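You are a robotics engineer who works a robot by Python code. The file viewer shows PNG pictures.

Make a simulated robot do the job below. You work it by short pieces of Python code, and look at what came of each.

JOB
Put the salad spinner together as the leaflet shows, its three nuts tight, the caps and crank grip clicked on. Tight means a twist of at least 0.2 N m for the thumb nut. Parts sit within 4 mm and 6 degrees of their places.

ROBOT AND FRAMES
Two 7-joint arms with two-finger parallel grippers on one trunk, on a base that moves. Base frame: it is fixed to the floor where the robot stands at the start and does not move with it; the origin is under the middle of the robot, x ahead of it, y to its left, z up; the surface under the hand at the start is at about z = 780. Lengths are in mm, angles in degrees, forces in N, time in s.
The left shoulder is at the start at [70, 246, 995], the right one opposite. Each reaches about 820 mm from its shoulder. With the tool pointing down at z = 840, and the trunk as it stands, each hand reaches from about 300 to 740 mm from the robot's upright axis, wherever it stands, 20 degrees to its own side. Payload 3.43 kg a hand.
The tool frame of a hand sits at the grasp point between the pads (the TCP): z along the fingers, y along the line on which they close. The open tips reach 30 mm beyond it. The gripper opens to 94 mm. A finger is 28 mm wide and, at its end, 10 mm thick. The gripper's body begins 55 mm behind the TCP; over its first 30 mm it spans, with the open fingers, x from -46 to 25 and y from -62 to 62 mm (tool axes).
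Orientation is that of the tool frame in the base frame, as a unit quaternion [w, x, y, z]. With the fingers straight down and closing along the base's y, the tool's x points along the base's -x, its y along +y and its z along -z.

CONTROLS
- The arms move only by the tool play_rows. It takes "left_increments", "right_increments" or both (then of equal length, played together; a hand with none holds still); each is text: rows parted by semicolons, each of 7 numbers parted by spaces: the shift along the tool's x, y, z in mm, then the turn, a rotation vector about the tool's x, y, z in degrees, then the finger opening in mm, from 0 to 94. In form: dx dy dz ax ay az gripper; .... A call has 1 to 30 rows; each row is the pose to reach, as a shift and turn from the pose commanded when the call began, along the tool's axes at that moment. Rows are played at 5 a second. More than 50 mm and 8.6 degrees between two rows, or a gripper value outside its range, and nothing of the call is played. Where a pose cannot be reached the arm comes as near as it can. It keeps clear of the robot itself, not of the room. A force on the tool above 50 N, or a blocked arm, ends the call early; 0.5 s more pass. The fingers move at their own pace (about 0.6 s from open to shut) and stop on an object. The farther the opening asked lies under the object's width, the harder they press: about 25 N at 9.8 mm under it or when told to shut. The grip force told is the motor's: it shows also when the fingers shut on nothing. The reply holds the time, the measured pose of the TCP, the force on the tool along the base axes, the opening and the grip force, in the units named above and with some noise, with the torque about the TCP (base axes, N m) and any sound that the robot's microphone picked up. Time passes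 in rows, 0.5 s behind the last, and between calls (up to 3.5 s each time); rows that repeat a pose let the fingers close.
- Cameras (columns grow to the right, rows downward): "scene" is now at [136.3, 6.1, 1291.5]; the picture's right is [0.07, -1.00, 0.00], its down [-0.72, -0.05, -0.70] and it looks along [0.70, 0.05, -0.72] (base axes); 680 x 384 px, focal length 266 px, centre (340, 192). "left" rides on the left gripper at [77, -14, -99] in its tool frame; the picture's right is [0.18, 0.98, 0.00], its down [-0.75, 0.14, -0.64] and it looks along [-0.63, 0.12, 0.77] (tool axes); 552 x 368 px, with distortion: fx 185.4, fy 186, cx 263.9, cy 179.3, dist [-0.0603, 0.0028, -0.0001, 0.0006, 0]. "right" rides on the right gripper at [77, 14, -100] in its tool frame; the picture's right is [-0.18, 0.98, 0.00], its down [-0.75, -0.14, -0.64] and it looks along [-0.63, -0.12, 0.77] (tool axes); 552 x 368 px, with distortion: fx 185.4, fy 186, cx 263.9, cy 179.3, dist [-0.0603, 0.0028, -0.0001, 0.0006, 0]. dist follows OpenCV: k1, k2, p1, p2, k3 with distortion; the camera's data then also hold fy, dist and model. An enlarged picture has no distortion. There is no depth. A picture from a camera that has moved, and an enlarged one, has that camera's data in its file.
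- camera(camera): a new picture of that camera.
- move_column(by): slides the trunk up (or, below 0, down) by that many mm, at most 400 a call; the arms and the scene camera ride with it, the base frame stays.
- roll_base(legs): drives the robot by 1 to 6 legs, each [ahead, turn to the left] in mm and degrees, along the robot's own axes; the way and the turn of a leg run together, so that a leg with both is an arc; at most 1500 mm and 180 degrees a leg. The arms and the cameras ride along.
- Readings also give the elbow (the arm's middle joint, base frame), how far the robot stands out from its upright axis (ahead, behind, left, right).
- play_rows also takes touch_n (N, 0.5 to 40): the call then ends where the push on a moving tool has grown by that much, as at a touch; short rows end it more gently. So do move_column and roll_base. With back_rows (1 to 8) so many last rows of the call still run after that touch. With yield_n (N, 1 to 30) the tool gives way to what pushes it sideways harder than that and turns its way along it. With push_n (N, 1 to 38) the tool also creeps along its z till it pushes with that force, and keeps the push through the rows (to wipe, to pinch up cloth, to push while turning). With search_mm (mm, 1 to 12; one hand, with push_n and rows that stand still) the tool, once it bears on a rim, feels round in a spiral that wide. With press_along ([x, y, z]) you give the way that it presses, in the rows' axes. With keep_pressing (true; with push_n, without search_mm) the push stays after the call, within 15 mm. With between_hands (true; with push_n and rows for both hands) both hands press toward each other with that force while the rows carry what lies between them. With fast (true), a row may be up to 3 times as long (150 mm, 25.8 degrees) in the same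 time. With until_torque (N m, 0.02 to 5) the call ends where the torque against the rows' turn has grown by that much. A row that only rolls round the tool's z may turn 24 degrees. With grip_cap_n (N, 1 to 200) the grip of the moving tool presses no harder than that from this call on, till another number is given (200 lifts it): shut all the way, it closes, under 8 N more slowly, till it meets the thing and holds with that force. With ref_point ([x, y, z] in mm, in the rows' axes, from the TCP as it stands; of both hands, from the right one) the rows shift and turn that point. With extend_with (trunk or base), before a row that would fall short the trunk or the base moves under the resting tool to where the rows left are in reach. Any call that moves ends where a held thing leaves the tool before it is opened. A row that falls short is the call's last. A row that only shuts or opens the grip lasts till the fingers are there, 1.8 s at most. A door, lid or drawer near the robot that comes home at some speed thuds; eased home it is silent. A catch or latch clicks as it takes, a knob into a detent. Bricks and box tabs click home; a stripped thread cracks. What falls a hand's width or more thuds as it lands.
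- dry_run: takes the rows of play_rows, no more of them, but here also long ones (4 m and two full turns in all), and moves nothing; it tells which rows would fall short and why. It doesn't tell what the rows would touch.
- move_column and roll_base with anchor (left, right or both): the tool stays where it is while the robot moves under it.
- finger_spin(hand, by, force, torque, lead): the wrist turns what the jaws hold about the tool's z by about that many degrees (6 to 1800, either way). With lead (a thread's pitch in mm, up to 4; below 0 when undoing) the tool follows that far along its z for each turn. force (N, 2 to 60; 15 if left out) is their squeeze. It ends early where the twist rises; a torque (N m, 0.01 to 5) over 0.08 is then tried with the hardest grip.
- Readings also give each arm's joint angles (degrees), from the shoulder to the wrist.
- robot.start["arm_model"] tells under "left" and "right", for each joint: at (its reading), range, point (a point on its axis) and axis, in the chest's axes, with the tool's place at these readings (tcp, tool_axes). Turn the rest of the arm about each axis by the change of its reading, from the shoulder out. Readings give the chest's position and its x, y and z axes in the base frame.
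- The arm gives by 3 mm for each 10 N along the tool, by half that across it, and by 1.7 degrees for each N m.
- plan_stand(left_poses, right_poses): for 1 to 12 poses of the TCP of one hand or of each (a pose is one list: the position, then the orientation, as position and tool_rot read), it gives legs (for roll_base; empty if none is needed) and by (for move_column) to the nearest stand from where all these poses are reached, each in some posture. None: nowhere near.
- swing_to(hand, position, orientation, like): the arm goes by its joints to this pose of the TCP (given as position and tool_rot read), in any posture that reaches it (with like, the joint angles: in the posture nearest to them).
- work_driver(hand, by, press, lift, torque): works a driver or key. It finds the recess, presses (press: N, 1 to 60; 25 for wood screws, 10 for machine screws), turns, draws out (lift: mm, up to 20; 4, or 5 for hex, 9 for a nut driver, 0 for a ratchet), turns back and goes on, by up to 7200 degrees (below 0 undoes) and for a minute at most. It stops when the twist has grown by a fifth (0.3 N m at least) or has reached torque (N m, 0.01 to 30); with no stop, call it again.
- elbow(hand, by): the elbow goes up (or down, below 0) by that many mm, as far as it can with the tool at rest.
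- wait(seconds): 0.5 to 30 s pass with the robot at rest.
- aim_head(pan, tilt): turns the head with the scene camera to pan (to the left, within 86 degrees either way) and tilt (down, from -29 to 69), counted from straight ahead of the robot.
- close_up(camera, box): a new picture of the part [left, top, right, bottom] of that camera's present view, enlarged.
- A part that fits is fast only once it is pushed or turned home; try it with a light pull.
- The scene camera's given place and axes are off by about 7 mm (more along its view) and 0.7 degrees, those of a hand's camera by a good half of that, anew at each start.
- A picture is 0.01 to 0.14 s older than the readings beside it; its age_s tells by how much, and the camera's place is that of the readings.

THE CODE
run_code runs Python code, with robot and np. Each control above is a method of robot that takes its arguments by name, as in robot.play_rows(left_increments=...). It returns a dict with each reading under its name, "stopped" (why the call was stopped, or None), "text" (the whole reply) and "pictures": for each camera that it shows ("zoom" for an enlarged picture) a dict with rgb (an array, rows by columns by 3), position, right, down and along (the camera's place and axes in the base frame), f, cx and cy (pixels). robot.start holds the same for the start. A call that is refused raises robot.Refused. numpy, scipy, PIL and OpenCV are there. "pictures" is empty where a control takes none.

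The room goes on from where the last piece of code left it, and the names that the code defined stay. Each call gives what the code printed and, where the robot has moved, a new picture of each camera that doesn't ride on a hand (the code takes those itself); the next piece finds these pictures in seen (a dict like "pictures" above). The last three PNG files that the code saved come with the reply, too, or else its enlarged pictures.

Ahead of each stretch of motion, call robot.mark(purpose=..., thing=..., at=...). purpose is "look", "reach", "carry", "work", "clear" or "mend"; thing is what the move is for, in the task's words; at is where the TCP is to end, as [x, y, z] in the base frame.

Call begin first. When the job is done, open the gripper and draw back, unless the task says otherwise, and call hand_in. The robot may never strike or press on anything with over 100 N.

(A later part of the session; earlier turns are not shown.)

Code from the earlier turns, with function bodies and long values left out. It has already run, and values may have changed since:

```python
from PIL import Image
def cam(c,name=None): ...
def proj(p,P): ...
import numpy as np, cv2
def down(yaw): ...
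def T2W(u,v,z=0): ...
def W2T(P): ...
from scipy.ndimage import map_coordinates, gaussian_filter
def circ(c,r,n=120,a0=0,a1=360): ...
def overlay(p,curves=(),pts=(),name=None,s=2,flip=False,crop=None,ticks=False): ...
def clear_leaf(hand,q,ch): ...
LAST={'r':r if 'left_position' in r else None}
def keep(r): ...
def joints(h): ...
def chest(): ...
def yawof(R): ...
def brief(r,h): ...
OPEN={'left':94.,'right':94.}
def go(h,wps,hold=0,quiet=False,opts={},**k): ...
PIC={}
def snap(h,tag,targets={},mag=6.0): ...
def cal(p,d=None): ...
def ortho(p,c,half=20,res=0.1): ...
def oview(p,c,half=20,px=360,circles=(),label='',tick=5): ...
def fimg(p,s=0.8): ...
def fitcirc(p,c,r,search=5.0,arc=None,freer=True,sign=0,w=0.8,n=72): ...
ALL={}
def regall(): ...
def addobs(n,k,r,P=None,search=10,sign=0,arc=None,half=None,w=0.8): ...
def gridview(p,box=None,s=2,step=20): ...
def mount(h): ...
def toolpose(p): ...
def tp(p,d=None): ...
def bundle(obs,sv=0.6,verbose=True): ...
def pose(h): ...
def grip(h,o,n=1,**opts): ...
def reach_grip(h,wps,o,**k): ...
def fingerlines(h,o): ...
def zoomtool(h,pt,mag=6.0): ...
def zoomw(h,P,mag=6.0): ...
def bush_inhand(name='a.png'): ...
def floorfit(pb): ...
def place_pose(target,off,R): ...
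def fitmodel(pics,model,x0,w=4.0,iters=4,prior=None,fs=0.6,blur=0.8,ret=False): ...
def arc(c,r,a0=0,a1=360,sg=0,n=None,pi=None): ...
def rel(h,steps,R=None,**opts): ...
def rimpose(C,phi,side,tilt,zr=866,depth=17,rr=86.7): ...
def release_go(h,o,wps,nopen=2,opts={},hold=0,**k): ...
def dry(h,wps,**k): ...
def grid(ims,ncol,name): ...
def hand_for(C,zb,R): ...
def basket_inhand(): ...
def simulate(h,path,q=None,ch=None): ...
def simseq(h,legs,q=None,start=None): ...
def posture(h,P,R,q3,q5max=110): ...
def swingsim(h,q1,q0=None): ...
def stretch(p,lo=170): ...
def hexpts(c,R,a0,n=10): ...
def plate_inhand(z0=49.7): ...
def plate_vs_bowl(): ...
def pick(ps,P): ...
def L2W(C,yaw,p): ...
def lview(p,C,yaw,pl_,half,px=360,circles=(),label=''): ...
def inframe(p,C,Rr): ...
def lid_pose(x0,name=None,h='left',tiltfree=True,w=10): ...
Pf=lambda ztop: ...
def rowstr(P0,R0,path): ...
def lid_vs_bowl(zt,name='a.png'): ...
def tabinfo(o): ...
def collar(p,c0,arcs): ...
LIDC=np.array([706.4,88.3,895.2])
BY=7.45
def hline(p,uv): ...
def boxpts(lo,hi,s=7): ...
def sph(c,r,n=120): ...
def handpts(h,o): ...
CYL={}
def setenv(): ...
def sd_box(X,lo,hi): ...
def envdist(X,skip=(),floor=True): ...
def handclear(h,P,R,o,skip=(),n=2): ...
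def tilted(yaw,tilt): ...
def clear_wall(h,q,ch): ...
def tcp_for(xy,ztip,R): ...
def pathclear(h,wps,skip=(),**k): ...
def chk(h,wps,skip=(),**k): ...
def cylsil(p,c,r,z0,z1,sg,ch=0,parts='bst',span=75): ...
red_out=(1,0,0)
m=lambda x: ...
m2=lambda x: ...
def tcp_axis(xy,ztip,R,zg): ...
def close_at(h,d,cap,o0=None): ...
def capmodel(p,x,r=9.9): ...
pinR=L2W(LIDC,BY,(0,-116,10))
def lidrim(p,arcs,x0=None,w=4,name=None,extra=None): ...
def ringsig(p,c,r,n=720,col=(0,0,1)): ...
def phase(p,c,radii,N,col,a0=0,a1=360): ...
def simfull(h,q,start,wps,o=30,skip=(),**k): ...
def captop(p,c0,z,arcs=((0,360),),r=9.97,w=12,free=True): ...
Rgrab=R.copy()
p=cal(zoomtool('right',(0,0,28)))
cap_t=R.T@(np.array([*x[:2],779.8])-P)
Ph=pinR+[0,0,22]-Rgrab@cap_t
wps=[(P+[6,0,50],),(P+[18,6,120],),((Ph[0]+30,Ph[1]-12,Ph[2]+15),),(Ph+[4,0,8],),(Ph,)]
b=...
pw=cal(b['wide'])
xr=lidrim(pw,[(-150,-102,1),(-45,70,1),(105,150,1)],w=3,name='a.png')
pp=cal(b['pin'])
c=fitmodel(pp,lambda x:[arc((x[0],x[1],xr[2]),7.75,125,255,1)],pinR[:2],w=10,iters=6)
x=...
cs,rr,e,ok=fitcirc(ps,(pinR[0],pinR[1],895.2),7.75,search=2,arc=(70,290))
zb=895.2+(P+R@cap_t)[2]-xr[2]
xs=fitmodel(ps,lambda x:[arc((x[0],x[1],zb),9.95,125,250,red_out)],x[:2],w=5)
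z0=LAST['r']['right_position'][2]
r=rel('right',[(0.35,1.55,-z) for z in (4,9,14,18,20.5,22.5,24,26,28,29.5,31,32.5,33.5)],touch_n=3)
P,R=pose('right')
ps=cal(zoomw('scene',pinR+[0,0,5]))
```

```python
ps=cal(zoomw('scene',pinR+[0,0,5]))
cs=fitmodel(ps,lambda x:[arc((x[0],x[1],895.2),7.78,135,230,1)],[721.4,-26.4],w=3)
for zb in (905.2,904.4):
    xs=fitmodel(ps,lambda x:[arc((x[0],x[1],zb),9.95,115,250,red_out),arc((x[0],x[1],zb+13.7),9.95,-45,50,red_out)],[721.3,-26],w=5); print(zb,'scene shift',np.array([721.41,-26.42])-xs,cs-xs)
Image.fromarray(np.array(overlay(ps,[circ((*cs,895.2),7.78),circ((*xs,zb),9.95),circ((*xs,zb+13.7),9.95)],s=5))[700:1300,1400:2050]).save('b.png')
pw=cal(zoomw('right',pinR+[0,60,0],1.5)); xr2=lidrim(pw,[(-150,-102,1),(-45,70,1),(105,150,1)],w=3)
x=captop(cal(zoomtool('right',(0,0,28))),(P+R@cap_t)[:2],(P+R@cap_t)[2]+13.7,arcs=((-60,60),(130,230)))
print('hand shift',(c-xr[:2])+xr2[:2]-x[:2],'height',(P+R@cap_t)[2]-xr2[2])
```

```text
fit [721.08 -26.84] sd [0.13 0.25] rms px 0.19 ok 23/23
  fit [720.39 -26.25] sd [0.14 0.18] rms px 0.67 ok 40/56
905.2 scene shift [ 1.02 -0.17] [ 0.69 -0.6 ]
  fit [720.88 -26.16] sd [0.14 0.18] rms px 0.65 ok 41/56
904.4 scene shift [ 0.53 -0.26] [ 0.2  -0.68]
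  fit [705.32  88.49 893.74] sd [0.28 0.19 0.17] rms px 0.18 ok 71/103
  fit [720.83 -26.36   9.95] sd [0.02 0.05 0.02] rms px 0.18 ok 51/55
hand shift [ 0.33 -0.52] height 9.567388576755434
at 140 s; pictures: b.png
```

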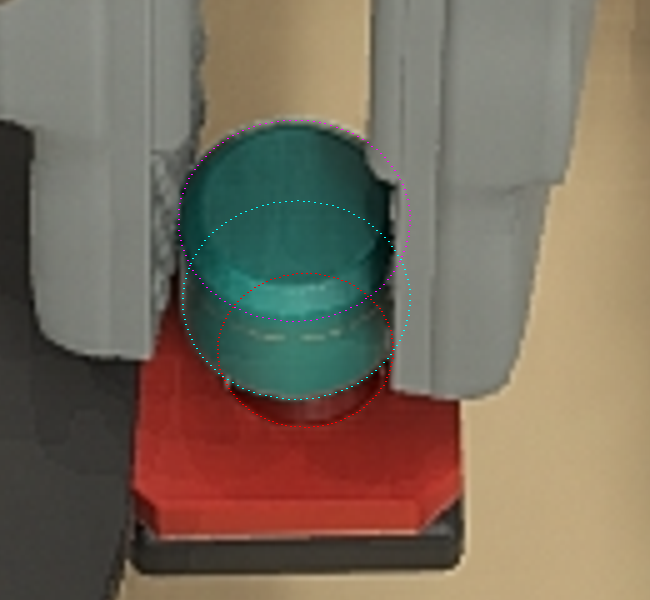

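```python
z0=LAST['r']['right_position'][2]
r=rel('right',[(0.2,-0.4,0.6),(0.4,-0.8,0.4)]+[(0.4,-0.8,-z) for z in (0,1,2,3.5,5,6.5,8,9.5,11,12)],touch_n=3.5)
print('went down',z0-r['right_position'][2]); P,R=pose('right'); print(P+R@cap_t)
Image.fromarray(zoomtool('right',(0,0,33))['rgb']).save('a.png')
```

```text
t=141.5 right P=[728.4 -27.5 941.6] yaw=-1.9 tilt=[-11.06   0.18] open=19.3 grip=7.1 F=[-0.4, -0.3, -0.4] T=[-0.01, 0.0, 0.02] q=[123.8, -13.4, 23.1, 86.8, 6.8, -53.6, 58.0] chestz=1238.7 stopped=stopped in row 6 (right hand): the force on the tool changed by as much as was asked; the commanded pose now lies on the row's line, as far along as the tool got
   >> right joints allow a turn about the tool's z of: [30.0, -280.0]
   >> stopped in row 6 (right hand): the force on the tool changed by as much as was asked; the commanded pose now lies on the row's line, as far along as the tool got
went down -1.3000000000000682
[721.91 -25.93 904.61]
at 141 s; pictures: scene, a.png
```

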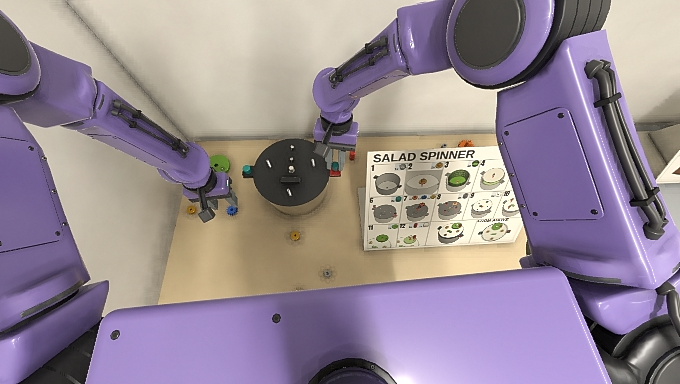

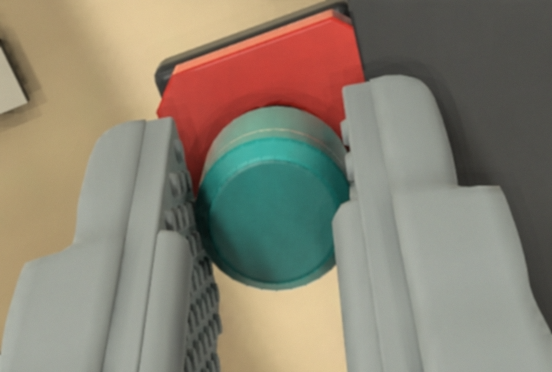

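```python
ps=cal(zoomw('scene',pinR+[0,0,5])); p0=cal(PIC['S11']['bowl'])
def reg(pa,pb,c,half,mask=None,res=0.1):
    """shift (dx,dy) that carries features of view a onto view b, on the plane z=c[2]"""
    A=ortho(pa,c,half,res).astype(np.float32); B=ortho(pb,c,half,res).astype(np.float32)
    f=lambda I:cv2.GaussianBlur(I[...,0]-0.5*I[...,1],(0,0),2)
    W=np.eye(2,3,dtype=np.float32); M=None if mask is None else mask(A.shape[0]).astype(np.uint8)
    cc_,W=cv2.findTransformECC(f(A),f(B),W,cv2.MOTION_TRANSLATION,(3,200,1e-6),M,1); return np.array([-W[1,2],-W[0,2]])*res,cc_
def mk(n):
    M=np.zeros((n,n),bool); M[int(n*0.66):]=True; return M
print(reg(p0,ps,(pinR[0],pinR[1],895.2),26,mk))
ims=[oview(p0,(721.4,-26.6,905.2),14,560,[(721.4,-26.6,3),(721.4,-26.6,2.2)],'S11 905.2',tick=1),oview(ps,(721.4,-26.6,905.2),14,560,[(721.4,-26.6,10)],'now 905.2',tick=1),oview(ps,(721.4,-26.6,920.9),14,560,[(721.4,-26.6,8)],'now 920.9',tick=1),oview(p0,(721.4,-26.6,895.2),14,560,[(721.4,-26.6,7.78)],'S11 895.2',tick=1)]
grid(ims,2,'a.png')
```

```text
(array([-0.1 , -0.08], dtype=float32), 0.963020481749061)
at 141 s; pictures: a.png
```

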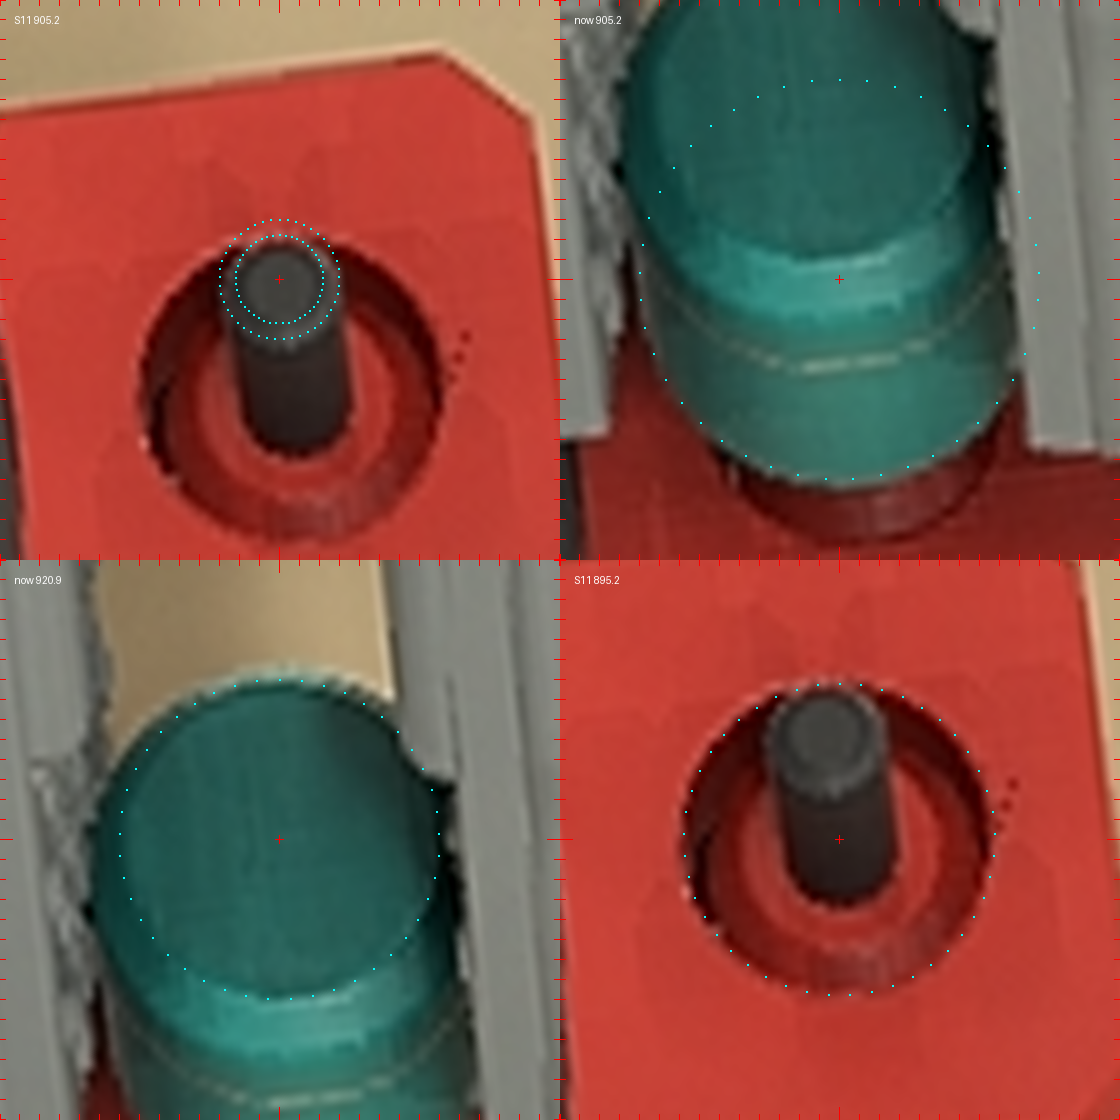

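```python
def search(h,mm=2,push=8,**opts):
    R=pose(h)[1]; d=R.T@np.array([0,0,-1.])
    r=keep(robot.play_rows(**{h+'_increments':'; '.join([f'0 0 0 0 0 0 {OPEN[h]}']*3)},push_n=push,search_mm=mm,press_along=[float(v) for v in d],**opts)); brief(r,h); return r
z0=LAST['r']['right_position'][2]
r=search('right',2,8,grip_cap_n=11)
print('went down',z0-r['right_position'][2]); P,R=pose('right'); print(P+R@cap_t)
Image.fromarray(zoomtool('right',(0,0,33))['rgb']).save('a.png')
ps=cal(zoomw('scene',pinR+[0,0,5])); print(reg(p0,ps,(pinR[0],pinR[1],895.2),26,mk)); Image.fromarray(oview(ps,(721.4,-26.6,895.2),22,560,[(721.4,-26.6,10)])).save('b.png')
```

```text
t=143.9 right P=[727.3 -26.4 931.1] yaw=-1.8 tilt=[-11.29   0.06] open=19.2 grip=10.0 F=[-3.0, -1.3, 0.2] T=[-0.04, 0.11, -0.01] q=[122.4, -13.7, 22.7, 86.0, 6.7, -53.3, 57.7] chestz=1239.5 stopped=stopped in row 3 (right hand): it sank and bears again, or is held from two sides; the commanded pose is now the measured one
   >> left_mean force: [-0.08, -0.22, 0.19]
   >> right_mean force: [-1.07, -0.53, 4.27]
   >> right joints allow a turn about the tool's z of: [30.0, -280.0]
   >> the right tool went since the first touch: [-0.3, -0.1, -7.6]
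   >> heard: snap
   >> stopped in row 3 (right hand): it sank and bears again, or is held from two sides; the commanded pose is now the measured one
went down 10.5
[720.47 -27.48 896.49]
(array([-0.59,  0.15], dtype=float32), 0.8136064002776398)
at 144 s; pictures: scene, a.png, b.png
```

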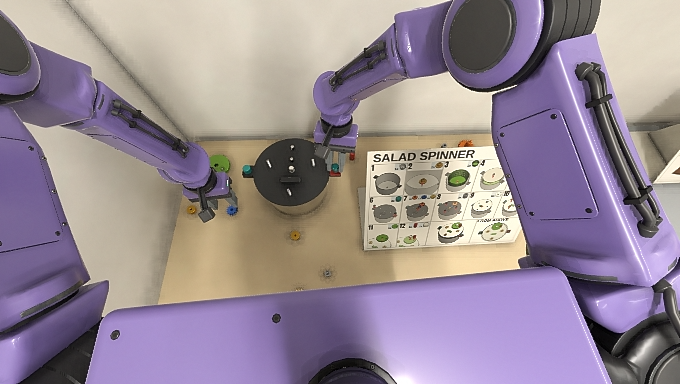

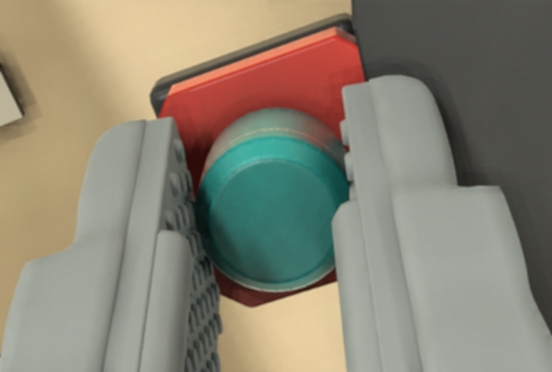

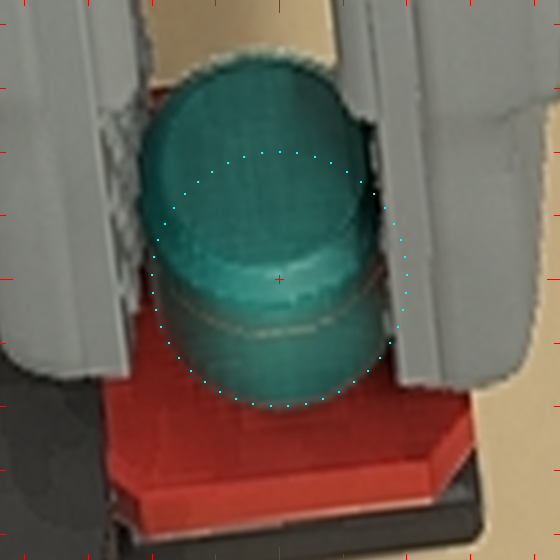

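```python
robot.mark(purpose='work',thing='cap',at=[727.3,-26.4,932])
r=rel('right',[(-0.2,-0.1,0.5),(-0.3,-0.1,1.0),(-0.3,-0.1,1.0),(-0.3,-0.1,1.0),(-0.3,-0.1,1.0)])
regall(); po=cal(ALL['R11.orange']); po2=cal(ALL['S4.orange']); po3=cal(ALL['L0.z1']); po4=cal(ALL['R12.plate']); po5=cal(ALL['L1.behind'])
o_=(913.5,-434.5)
grid([oview(po,(*o_,789),32,400,label='789'),oview(po,(*o_,812),15,400,label='812'),oview(po,(*o_,823),15,400,label='823'),oview(po2,(*o_,789),32,400),oview(po2,(*o_,812),15,400),oview(po2,(*o_,823),15,400)],3,'a.png')
```

```text
t=145.0 right P=[727.4 -26.4 931.2] yaw=-1.9 tilt=[-11.4   -0.04] open=19.2 grip=9.7 F=[-2.4, -0.7, -2.2] T=[-0.03, 0.1, 0.01] q=[121.6, -11.8, 24.5, 86.0, 2.9, -53.7, 60.4] chestz=1239.5 stopped=None
   >> left_mean force: [0.12, -0.09, -0.5]
   >> right_mean force: [-2.57, -0.14, -1.43]
   >> right joints allow a turn about the tool's z of: [40.0, -280.0]
at 145 s; pictures: scene, a.png
```

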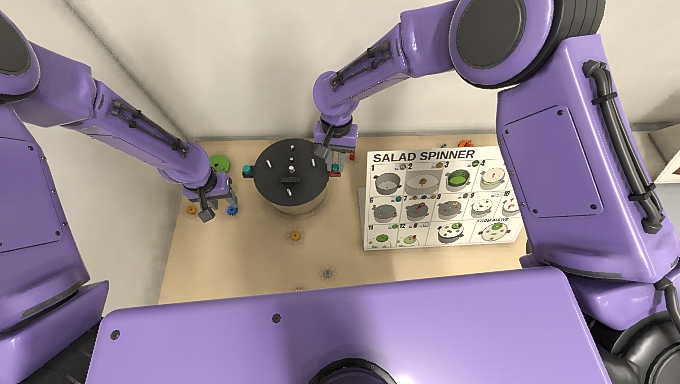

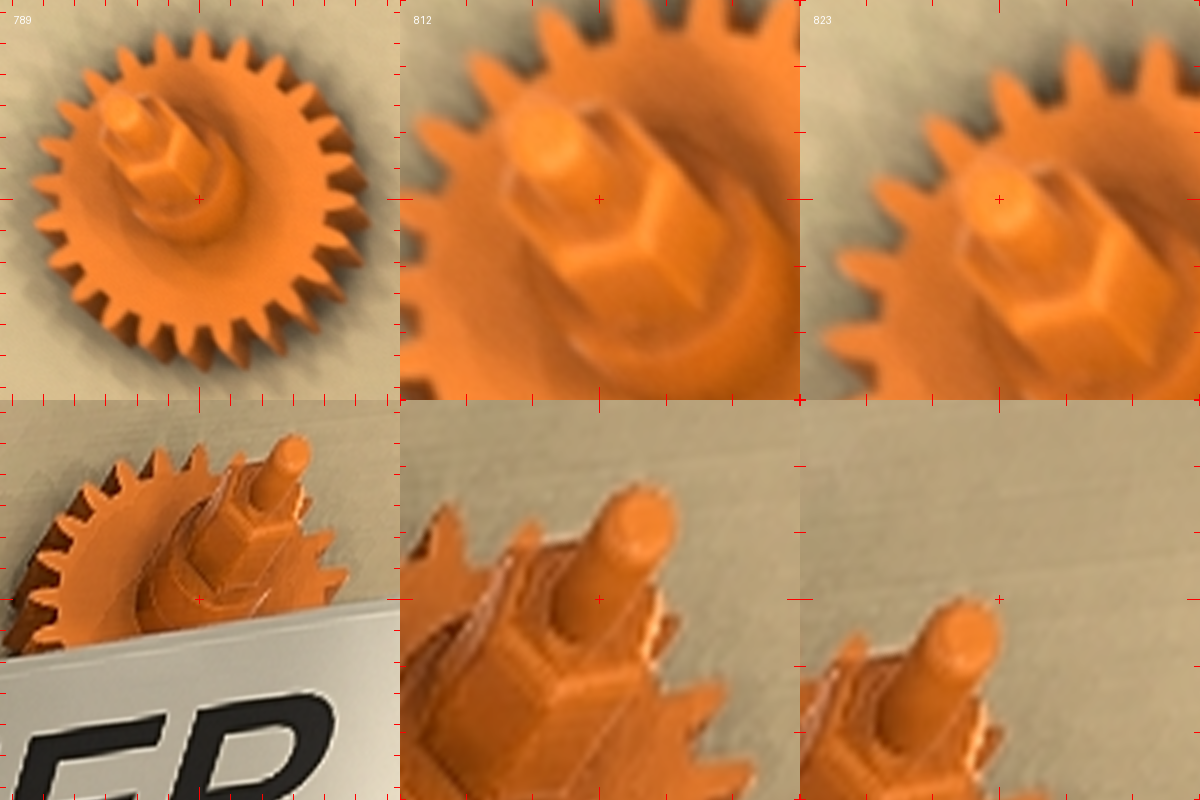

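```python
CYL['capR']=(*pinR[:2],10,895,911); del CYL['teal']; del CYL['pinR']; CYL['orange']=(914.5,-433.5,27,780,790)
OR=np.array([914.5,-433.5]); P,R=pose('right'); OPEN['right']=28
wps=[(P+[10,2,50],None,28),((790,-50,1075),tilted(-2,-8)),((860,-230,1100),tilted(-8,-2)),((OR[0]-2,OR[1],1020),down(-14),26),((OR[0],OR[1],875),None,24)]
ok=chk('right',wps,skip=('capR','tab','bowl'),step=36,blend=50)
```

```text
(22, {'leaf': (26, 'body'), 'own': 213, 'wall': 10, 'err': 0.0, 'q': array([106.,  31.,   8.,  61.,  -9., -53.,  28.])}, 'every row is in reach') ('body', (15.6, 'backwall', 21), 'fingers', (30.0, 'studR', 0))
at 145 s; pictures: scene
```

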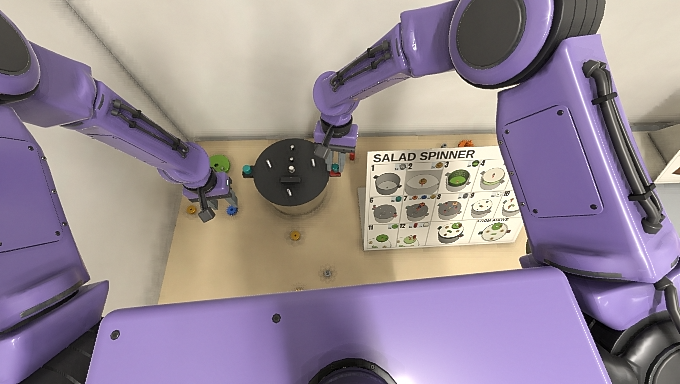

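```python
Ro=tilted(-14,4); Po=tcp_axis(OR,805,Ro,809)
wps=[(P+[10,2,50],None,28),((790,-50,1075),tilted(-2,-8)),((855,-230,1100),tilted(-8,0)),(Po+[-2,0,185],Ro,26),(Po+[0,0,38],None,24)]
if chk('right',wps,skip=('capR','tab','bowl'),step=36,blend=50):
    robot.mark(purpose='reach',thing='orange gear',at=Po.tolist())
    r=release_go('right',28,wps,step=36,blend=50,hold=1)
    b=snap('right','R17',dict(gear=((*OR,795),4.5),hex=(*OR,810),sp1=(904.9,-359,790),sp2=(827.6,-344.7,790))); s=snap('scene','S12',dict(bowl=(707,88,900)))
    grid([b['base']['rgb'],b['gear']['rgb'],b['hex']['rgb'],oview(cal(b['gear']),(*OR,789),32,372)],2,'a.png'); Image.fromarray(s['bowl']['rgb']).save('b.png')
```

```text
(22, {'leaf': (26, 'body'), 'own': 213, 'wall': 21, 'err': 0.0, 'q': array([109.,  32.,   7.,  67., -14., -45.,  28.])}, 'every row is in reach') ('body', (21.4, 'backwall', 21), 'fingers', (30.0, 'studR', 0))
t=151.0 right P=[ 914.6 -433.5  874.4] yaw=-14.0 tilt=[ 4.16 -0.86] open=23.6 grip=0.0 F=[-0.8, -1.0, -0.1] T=[-0.01, -0.01, 0.02] q=[109.2, 31.6, 5.9, 67.3, -13.9, -44.1, 27.9] chestz=1238.3 stopped=None
   >> right joints allow a turn about the tool's z of: [180.0, -220.0]
   leaflet clearance (51, 'cam')
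at 151 s; pictures: scene, a.png, b.png
```

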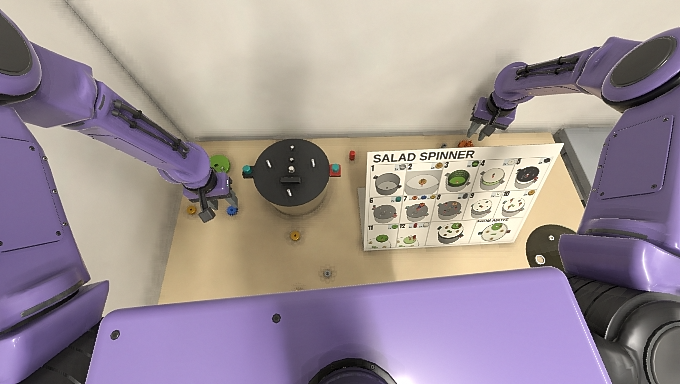

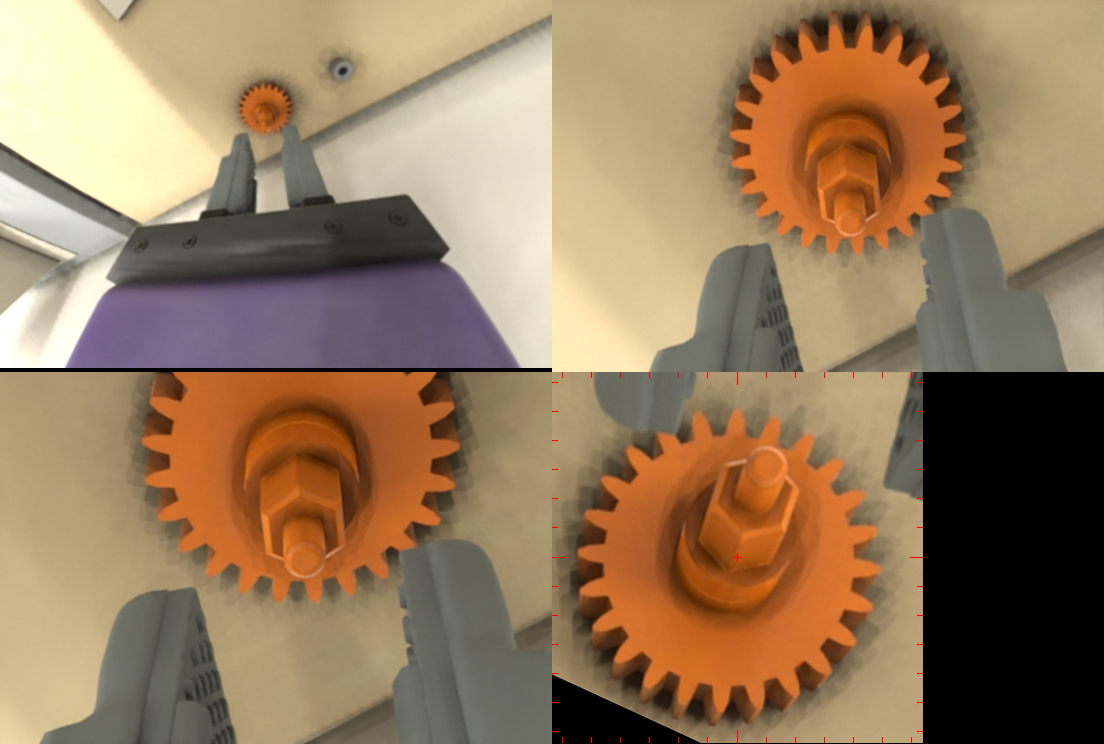

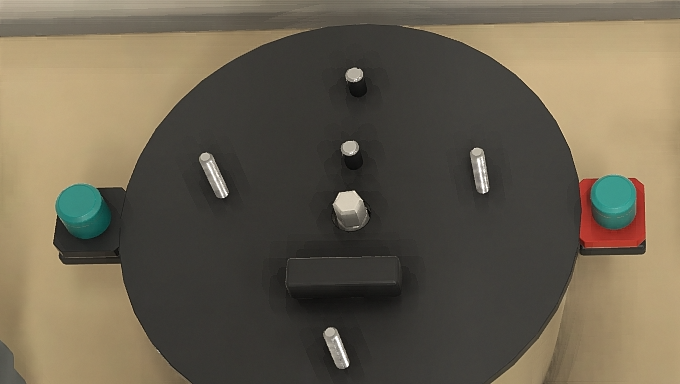

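```python
def gearcurves(c,N,ph,sg,b=0.15,mod=2.0,teeth=None,pi=None,n=7):
    rp=mod*N/2; rb=rp*np.cos(np.radians(20)); inv=lambda a:np.tan(a)-a; out=[]
    rs=np.linspace(max(rb+.05,rp-1.4),rp+mod-0.4,n); psi=np.pi/(2*N)-b/rp+inv(np.radians(20))-inv(np.arccos(rb/rs))
    for k in range(N):
        t=np.radians(ph+360*k/N)
        if teeth is not None and k not in teeth: continue
        for s in (-1,1):
            a=t+s*psi; P=np.c_[c[0]+rs*np.cos(a),c[1]+rs*np.sin(a),np.full(n,float(c[2]))]
            out.append((P,np.c_[-s*np.sin(a),s*np.cos(a),0*a],sg,pi))
    return out
GC=dict(orange=(24,(-1,0,1)),blue=(14,(1,0,-1)),yellow=(12,(-.5,-.5,1)))
def fitgear(p,kind,c0,ph0=None,arcs=((0,360),),w=4,freez=False,name=None,half=None):
    N,sg=GC[kind]; c0=np.array(c0,float); rp=N
    if ph0 is None:
        best=(-1e9,); img=fimg(p)@(-np.array(sg,np.float32)); ang=np.arange(0,360,360/N)
        for dx in np.arange(-3,3.1,0.5):
            for dy in np.arange(-3,3.1,0.5):
                for ph in np.arange(0,360/N,360/N/8):
                    a=np.radians(ang+ph); keep_=np.array([any((np.degrees(t)-a0)%360<=a1-a0 for a0,a1 in arcs) for t in a]); a=a[keep_]
                    def val(a,r_):
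                        uv=proj(p,np.c_[c0[0]+dx+r_*np.cos(a),c0[1]+dy+r_*np.sin(a),np.full(len(a),c0[2])]); return map_coordinates(img,[uv[:,1],uv[:,0]],order=1,mode='nearest').mean()
                    s=val(a,rp+1.2)+val(a,rp-.5)-val(a+np.pi/N,rp+1.2)-val(a+np.pi/N,rp-1.5)+0.5*(val(a+np.pi/N,rp-3.2)-val(a,rp+2.8))
                    if s>best[0]: best=(s,dx,dy,ph)
        c0=c0+[best[1],best[2],0]; ph0=best[3]
    teeth=[k for k in range(N) if any((ph0+360*k/N-a0)%360<=a1-a0 for a0,a1 in arcs)]
    m=lambda x:gearcurves((x[0],x[1],x[4]),N,x[2],sg,x[3],teeth=teeth)
    x=fitmodel(p,m,[c0[0],c0[1],ph0,0.2,c0[2]],w=w,iters=4,prior=[9,9,9,.3,5 if freez else 0.001])
    if name: overlay(p,[np.concatenate([c[0] for c in m(x)])],name=name,s=3)
    return x
p=cal(b['gear']); xo=fitgear(p,'orange',(912.5,-432,788.5),arcs=((60,300),),freez=True)
xo2=fitgear(p,'orange',(912.5,-432,788.3),arcs=((60,300),))
c=xo[:2]; z0_=xo[4]
overlay(cal(b['hex']),[np.concatenate([k[0] for k in gearcurves((*c,z0_),24,xo[2],0,xo[3])]),circ((*c,z0_-8.5),26),circ((*c,z0_),9),circ((*c,z0_+10),9),hexpts((*c,z0_+10),6.9,46),hexpts((*c,z0_+24),6.9,46),circ((*c,z0_+34),3)],name='a.png',s=3)
print(pose('right')[0])
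```

```text
fit [ 912.87 -431.63   11.68    0.34  791.46] sd [0.41 0.17 0.05 0.05 1.  ] rms px 0.22 ok 224/224
  fit [ 914.18 -432.15   11.68    0.18  788.3 ] sd [0.02 0.04 0.06 0.02 0.  ] rms px 0.33 ok 224/224
[ 913.92 -431.63  874.96]
at 151 s; pictures: a.png
```

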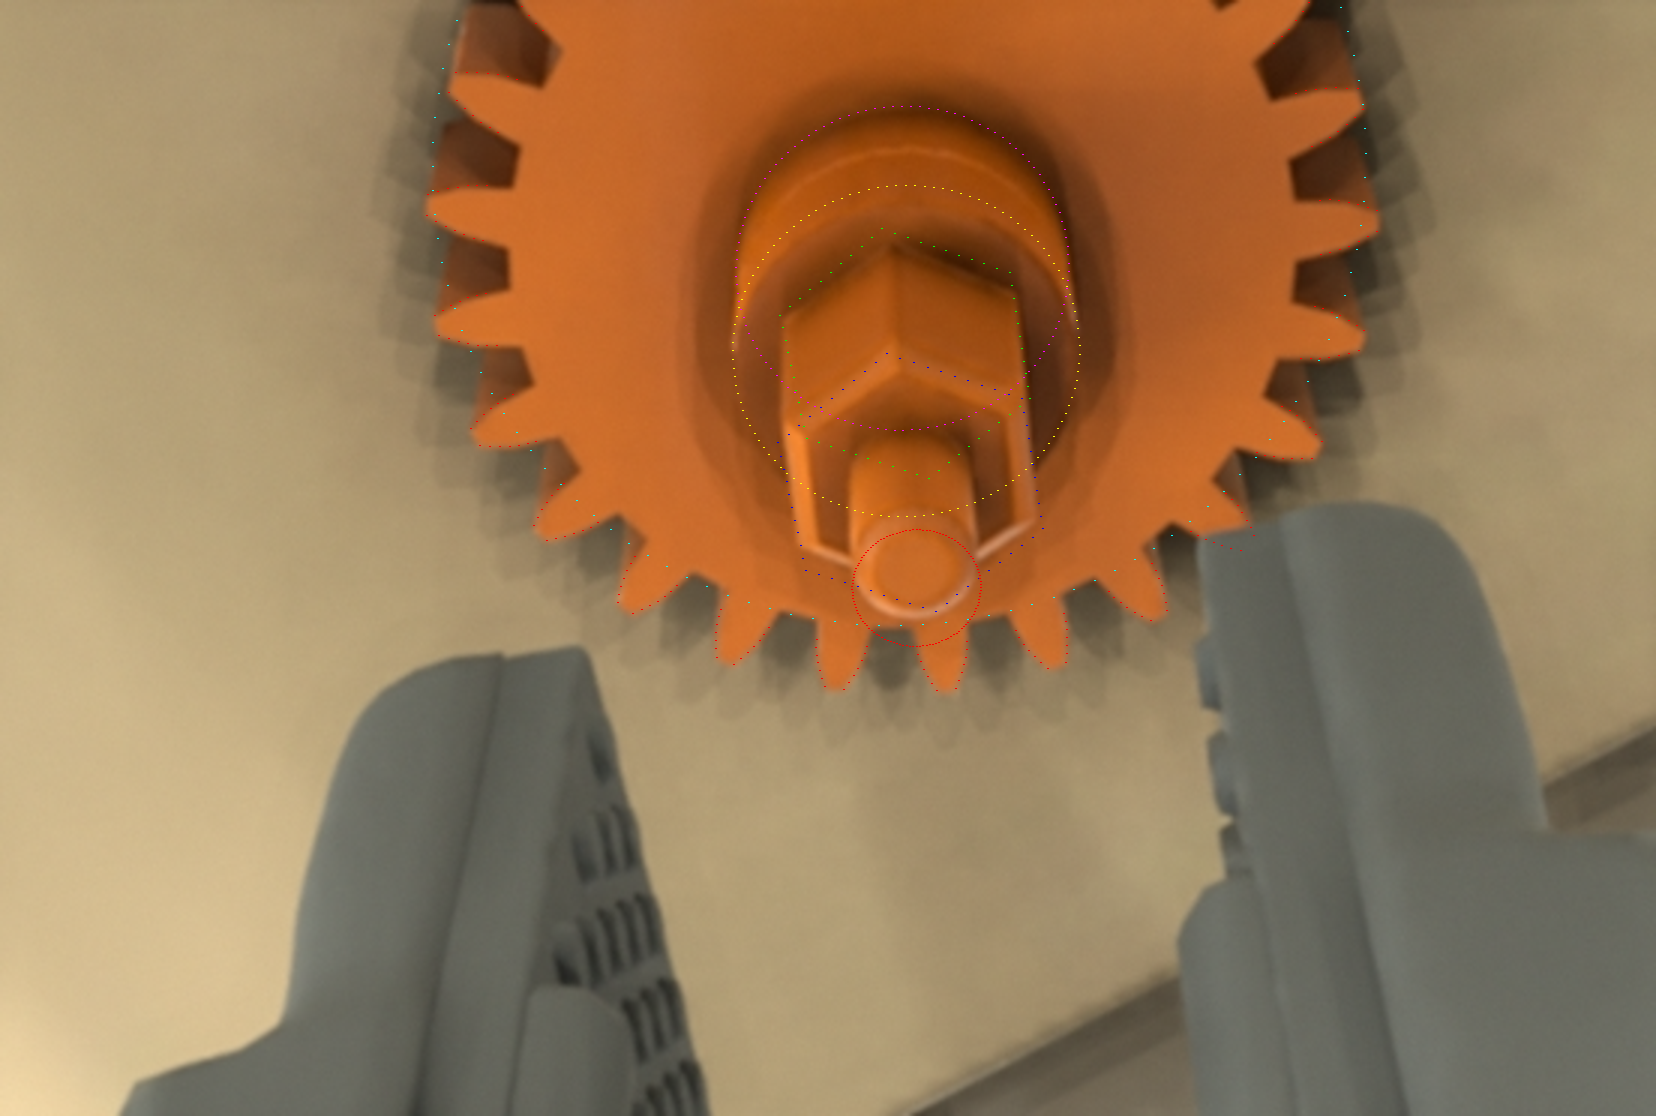

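```python
OR=np.array([913.5,-431.9]); Ro=tilted(-18.3,4); Po=tcp_axis(OR,805.3,Ro,809)
r=go('right',[(Po+[0,0,16],Ro,22),(Po,Ro,20)],step=14,blend=8,hold=1)
P,R=pose('right'); p=cal(zoomtool('right',(0,0,40),4.2))
xo=fitgear(p,'orange',(*OR,790),arcs=((105,225),),freez=False,name='a.png'); print(P,'axis in tool',R.T@(np.array([*xo[:2],809])-P))
```

```text
t=152.4 right P=[ 910.6 -432.3  833.7] yaw=-18.5 tilt=[ 3.96 -1.34] open=19.8 grip=0.1 F=[0.5, -0.3, -0.4] T=[0.0, 0.01, -0.02] q=[101.9, 30.2, 7.0, 62.6, -11.7, -41.6, 30.1] chestz=1238.3 stopped=None
   >> right joints allow a turn about the tool's z of: [170.0, -230.0]
   leaflet clearance (48, 'cam')
  fit [ 913.07 -433.05   11.81    0.25  790.  ] sd [0.05 0.12 0.27 0.03 0.  ] rms px 0.37 ok 105/112
[ 910.26 -432.09  834.49] axis in tool [-1.13 -0.01 25.63]
at 152 s; pictures: scene, a.png
```

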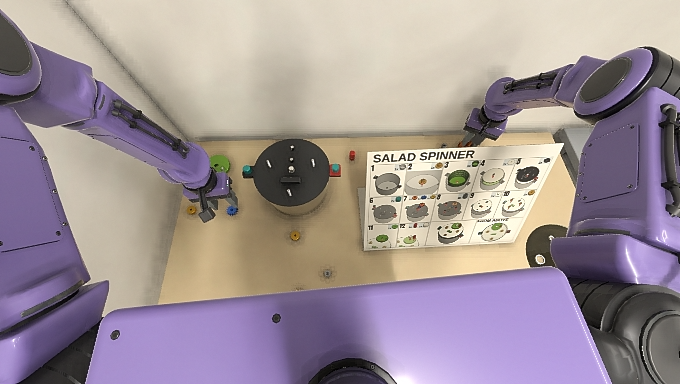

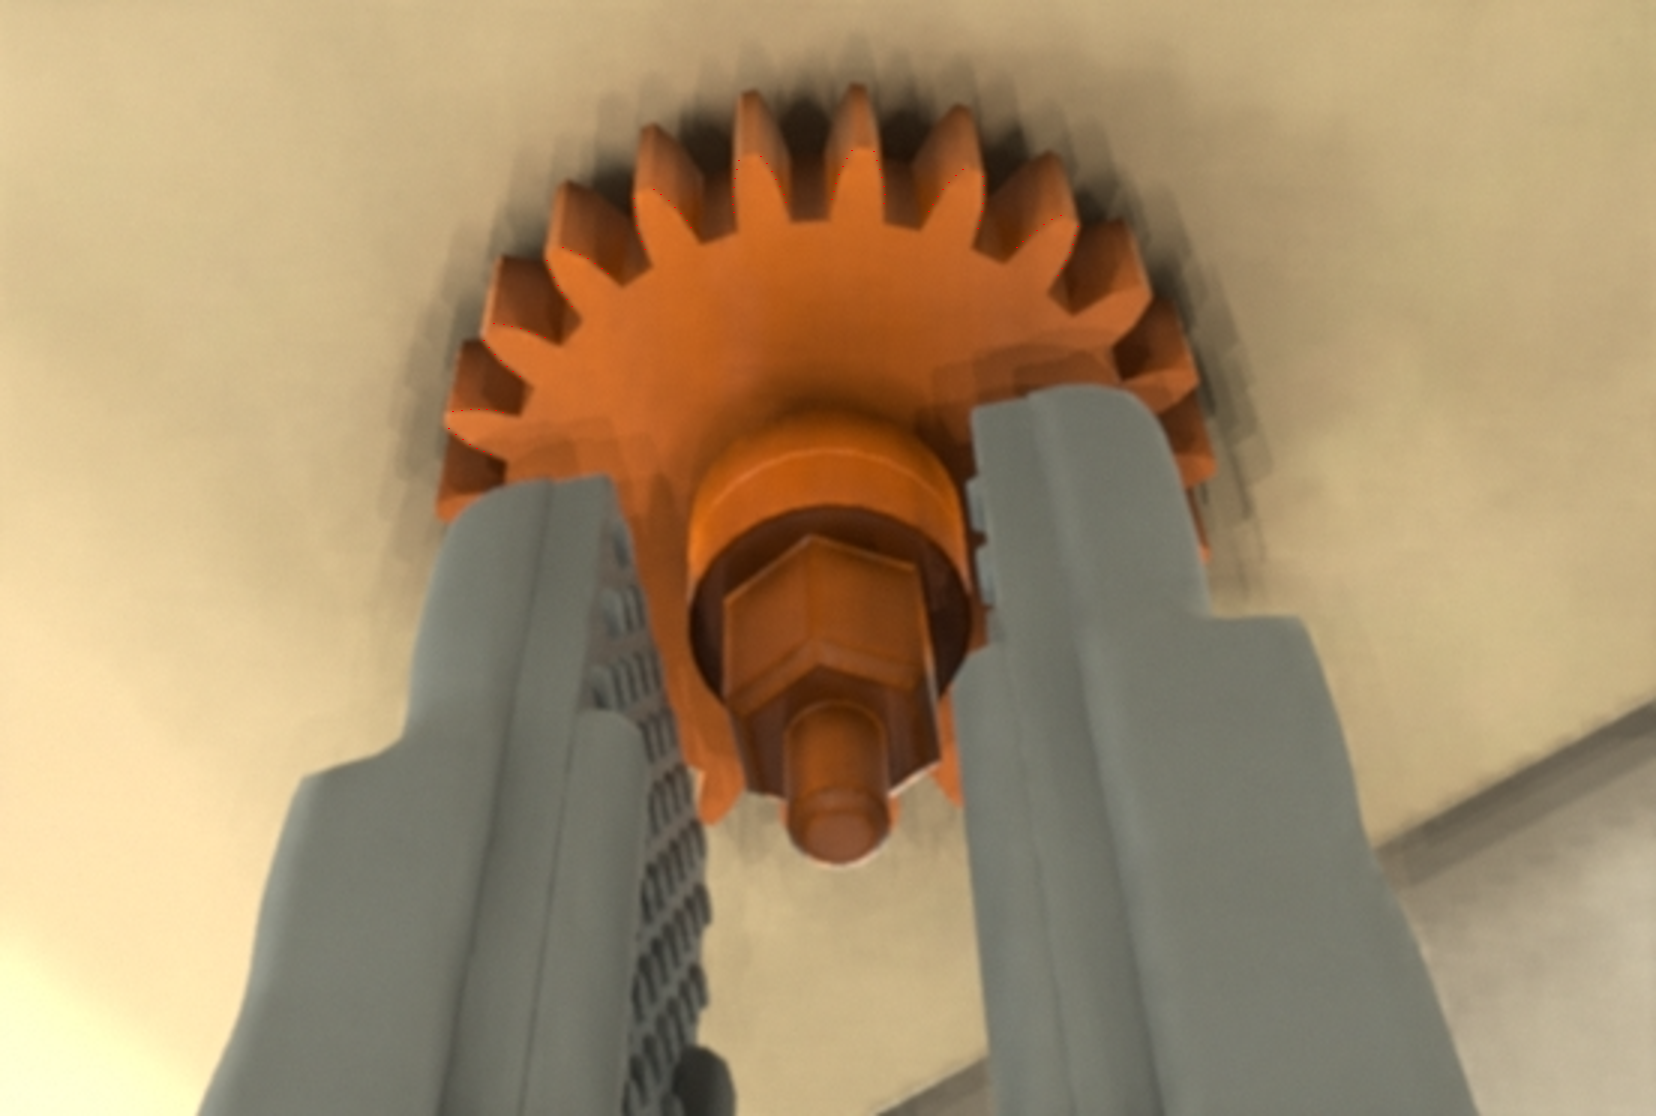

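```python
r=close_at('right',[0.5,0,0.7],12)
P,R=pose('right'); Rgrab=R.copy(); p=cal(zoomtool('right',(0,0,40),4.2))
xo=fitgear(p,'orange',(*xo[:2],790),ph0=11.7,arcs=((85,240),),freez=True); xo1=fitgear(p,'orange',(*xo[:2],790),ph0=11.7,arcs=((85,240),))
or_t=R.T@(np.array([*xo1[:2],780])-P); print('bottom centre in tool',or_t,'phase vs hand',(xo1[2]-yawof(R))%15)
regall(); pc=cal(ALL['L3.crank']); pc2=cal(ALL['S4.crank'])
c,rr,e,ok=fitcirc(pc,(752.5,353,791),38,search=4); print(c,rr)
Image.fromarray(np.hstack([oview(pc,c,42,640,[(c[0],c[1],rr)]),oview(pc2,c,42,640)])).save('a.png'); print(phase(pc,c,(6.8,),6,(0,-1,0)),phase(pc2,fitcirc(pc2,c,6.5,search=3,sign=1)[0],(6.8,),6,(0,-1,0)))
```

```text
t=153.4 right P=[ 912.1 -433.9  833.5] yaw=-18.5 tilt=[ 3.96 -1.34] open=11.3 grip=10.9 F=[0.4, 0.5, 0.2] T=[0.0, -0.03, 0.0] q=[101.7, 30.1, 7.1, 62.3, -11.6, -41.9, 30.1] chestz=1238.3 stopped=None
   >> left_mean force: [0.42, 0.09, 0.04]
   >> right_mean force: [0.21, 0.23, -0.14]
   >> right joints allow a turn about the tool's z of: [170.0, -230.0]
  fit [ 911.27 -433.02   11.68    0.35  790.76] sd [0.48 0.25 0.12 0.06 0.91] rms px 0.34 ok 147/154
  fit [ 911.67 -433.21   11.7     0.31  790.  ] sd [0.03 0.06 0.12 0.02 0.  ] rms px 0.29 ok 147/154
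bottom centre in tool [ 2.31 -0.07 54.2 ] phase vs hand 0.08053673264898009
[751.36 351.81 791.  ] 39.07958622864243
(np.float64(-24.502365943754906), np.float64(12.274683265141931)) (np.float64(-24.218361429124187), np.float64(13.181364134481127))
at 153 s; pictures: scene, a.png
```

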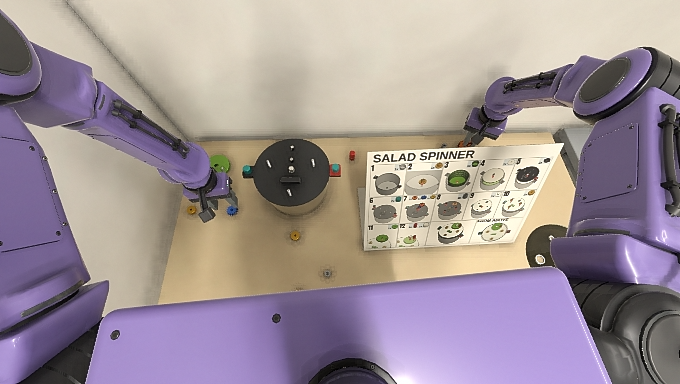

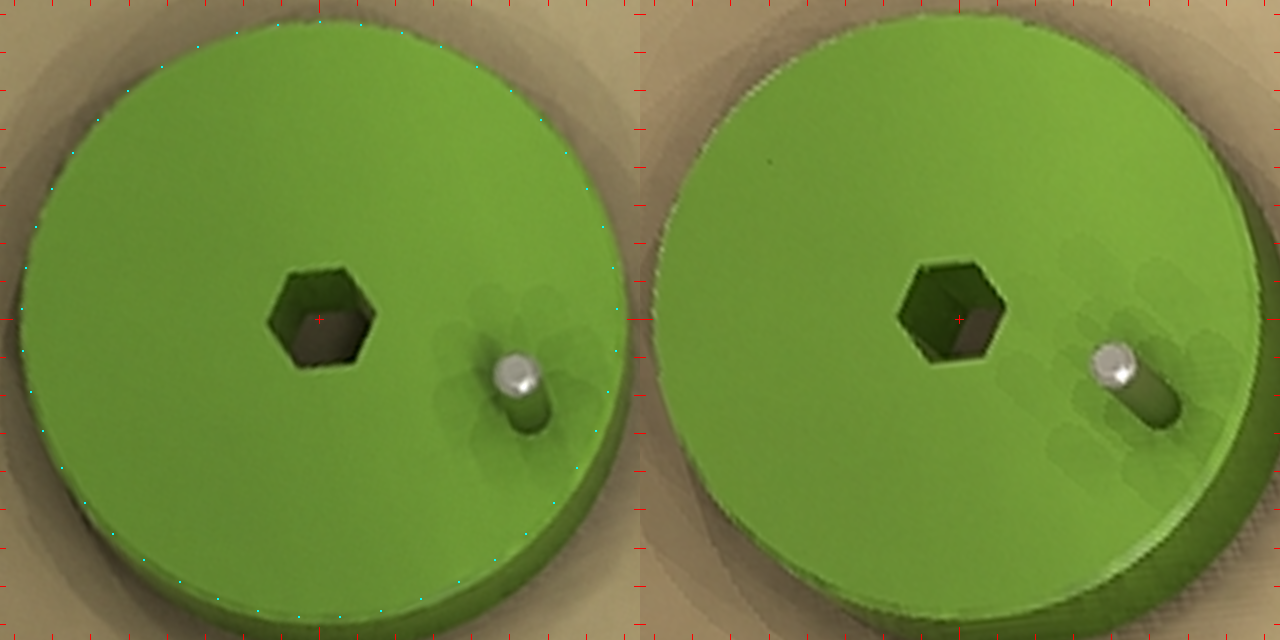

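```python
import inspect
s=cam('scene','s.png'); r_=cam('right','r.png')
P0,R0=pose('right'); print(P0,yawof(R0),joints('right'),chest()[1])
postO=L2W(LIDC,BY,(65.2,0,0)); print(postO)
Rpl=tilted(11.35,4)
Ppl=place_pose((postO[0],postO[1],908.3+12),or_t,Rpl); print(Ppl)
wps=[((P0[0],P0[1],P0[2]+30),None,None),((P0[0]-10,P0[1]+10,1140),None,None),((800,-100,1140),tilted(0,4),None),((Ppl[0],Ppl[1],1050),Rpl,None),(Ppl,Rpl,None)]
chk('right',wps,skip=('orange',),step=45)
print(clear_leaf.__doc__)
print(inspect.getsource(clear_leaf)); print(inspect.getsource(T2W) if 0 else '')
print(W2T(P0),W2T(Ppl))
```

```text
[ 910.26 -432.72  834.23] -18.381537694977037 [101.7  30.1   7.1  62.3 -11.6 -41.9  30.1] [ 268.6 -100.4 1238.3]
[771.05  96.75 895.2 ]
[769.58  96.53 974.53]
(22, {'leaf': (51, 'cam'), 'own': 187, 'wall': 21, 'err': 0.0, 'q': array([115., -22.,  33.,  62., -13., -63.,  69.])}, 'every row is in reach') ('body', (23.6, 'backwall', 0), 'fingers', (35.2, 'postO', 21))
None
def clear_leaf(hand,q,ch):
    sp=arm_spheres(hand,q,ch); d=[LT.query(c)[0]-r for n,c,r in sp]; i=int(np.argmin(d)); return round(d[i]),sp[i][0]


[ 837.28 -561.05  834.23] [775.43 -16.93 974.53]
at 153 s; pictures: scene, s.png, r.png
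```

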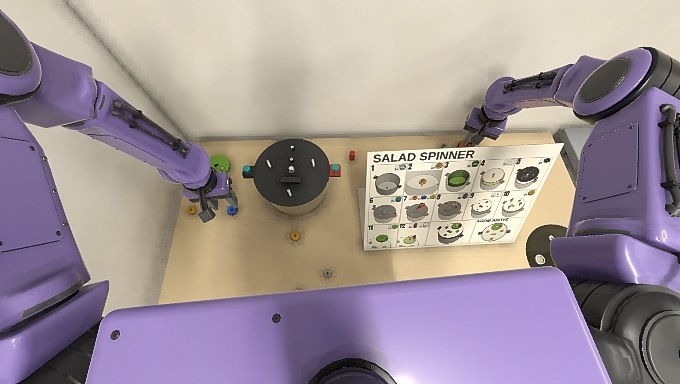

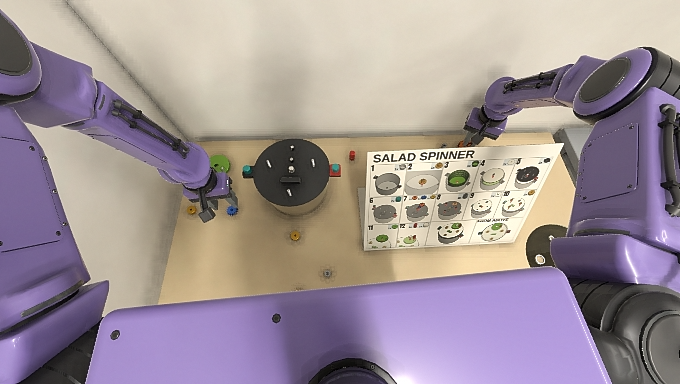

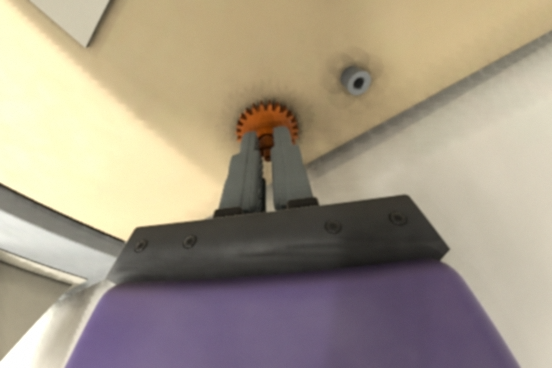

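```python
Ppl=place_pose((postO[0],postO[1],908.3+72),or_t,Rpl)
wps=[((P0[0],P0[1],P0[2]+40),None,None),((P0[0]-10,P0[1]+10,1140),None,None),((810,-130,1140),tilted(0,4),None),((Ppl[0],Ppl[1]-10,1090),Rpl,None),(Ppl,Rpl,None)]
if chk('right',wps,skip=('orange',),step=42):
    robot.mark(purpose='carry',thing='orange gear',at=[float(v) for v in place_pose(postO,or_t,Rpl)])
    go('right',wps,hold=1,step=42)
    d=snap('right','R18',{'g':(np.array([postO[0],postO[1],935.]),3.0)})
    Image.fromarray(d['base']['rgb']).resize((1104,736)).save('a.png'); Image.fromarray(d['g']['rgb']).save('b.png')
```

```text
(23, {'leaf': (50, 'cam'), 'own': 189, 'wall': 21, 'err': 0.0, 'q': array([124., -22.,  34.,  64.,  -4., -68.,  67.])}, 'every row is in reach') ('body', (23.6, 'backwall', 0), 'fingers', (52.4, 'sp1', 0))
t=158.7 right P=[ 773.4   97.7 1035.1] yaw=11.1 tilt=[3.73 0.71] open=11.3 grip=10.7 F=[0.4, 0.2, -0.5] T=[-0.02, 0.01, 0.01] q=[118.1, -16.0, 43.8, 62.7, -18.3, -72.8, 75.2] chestz=1238.1 stopped=None
   >> right joints allow a turn about the tool's z of: [30.0, -270.0]
   leaflet clearance (154, 'body')
at 159 s; pictures: scene, a.png, b.png
```

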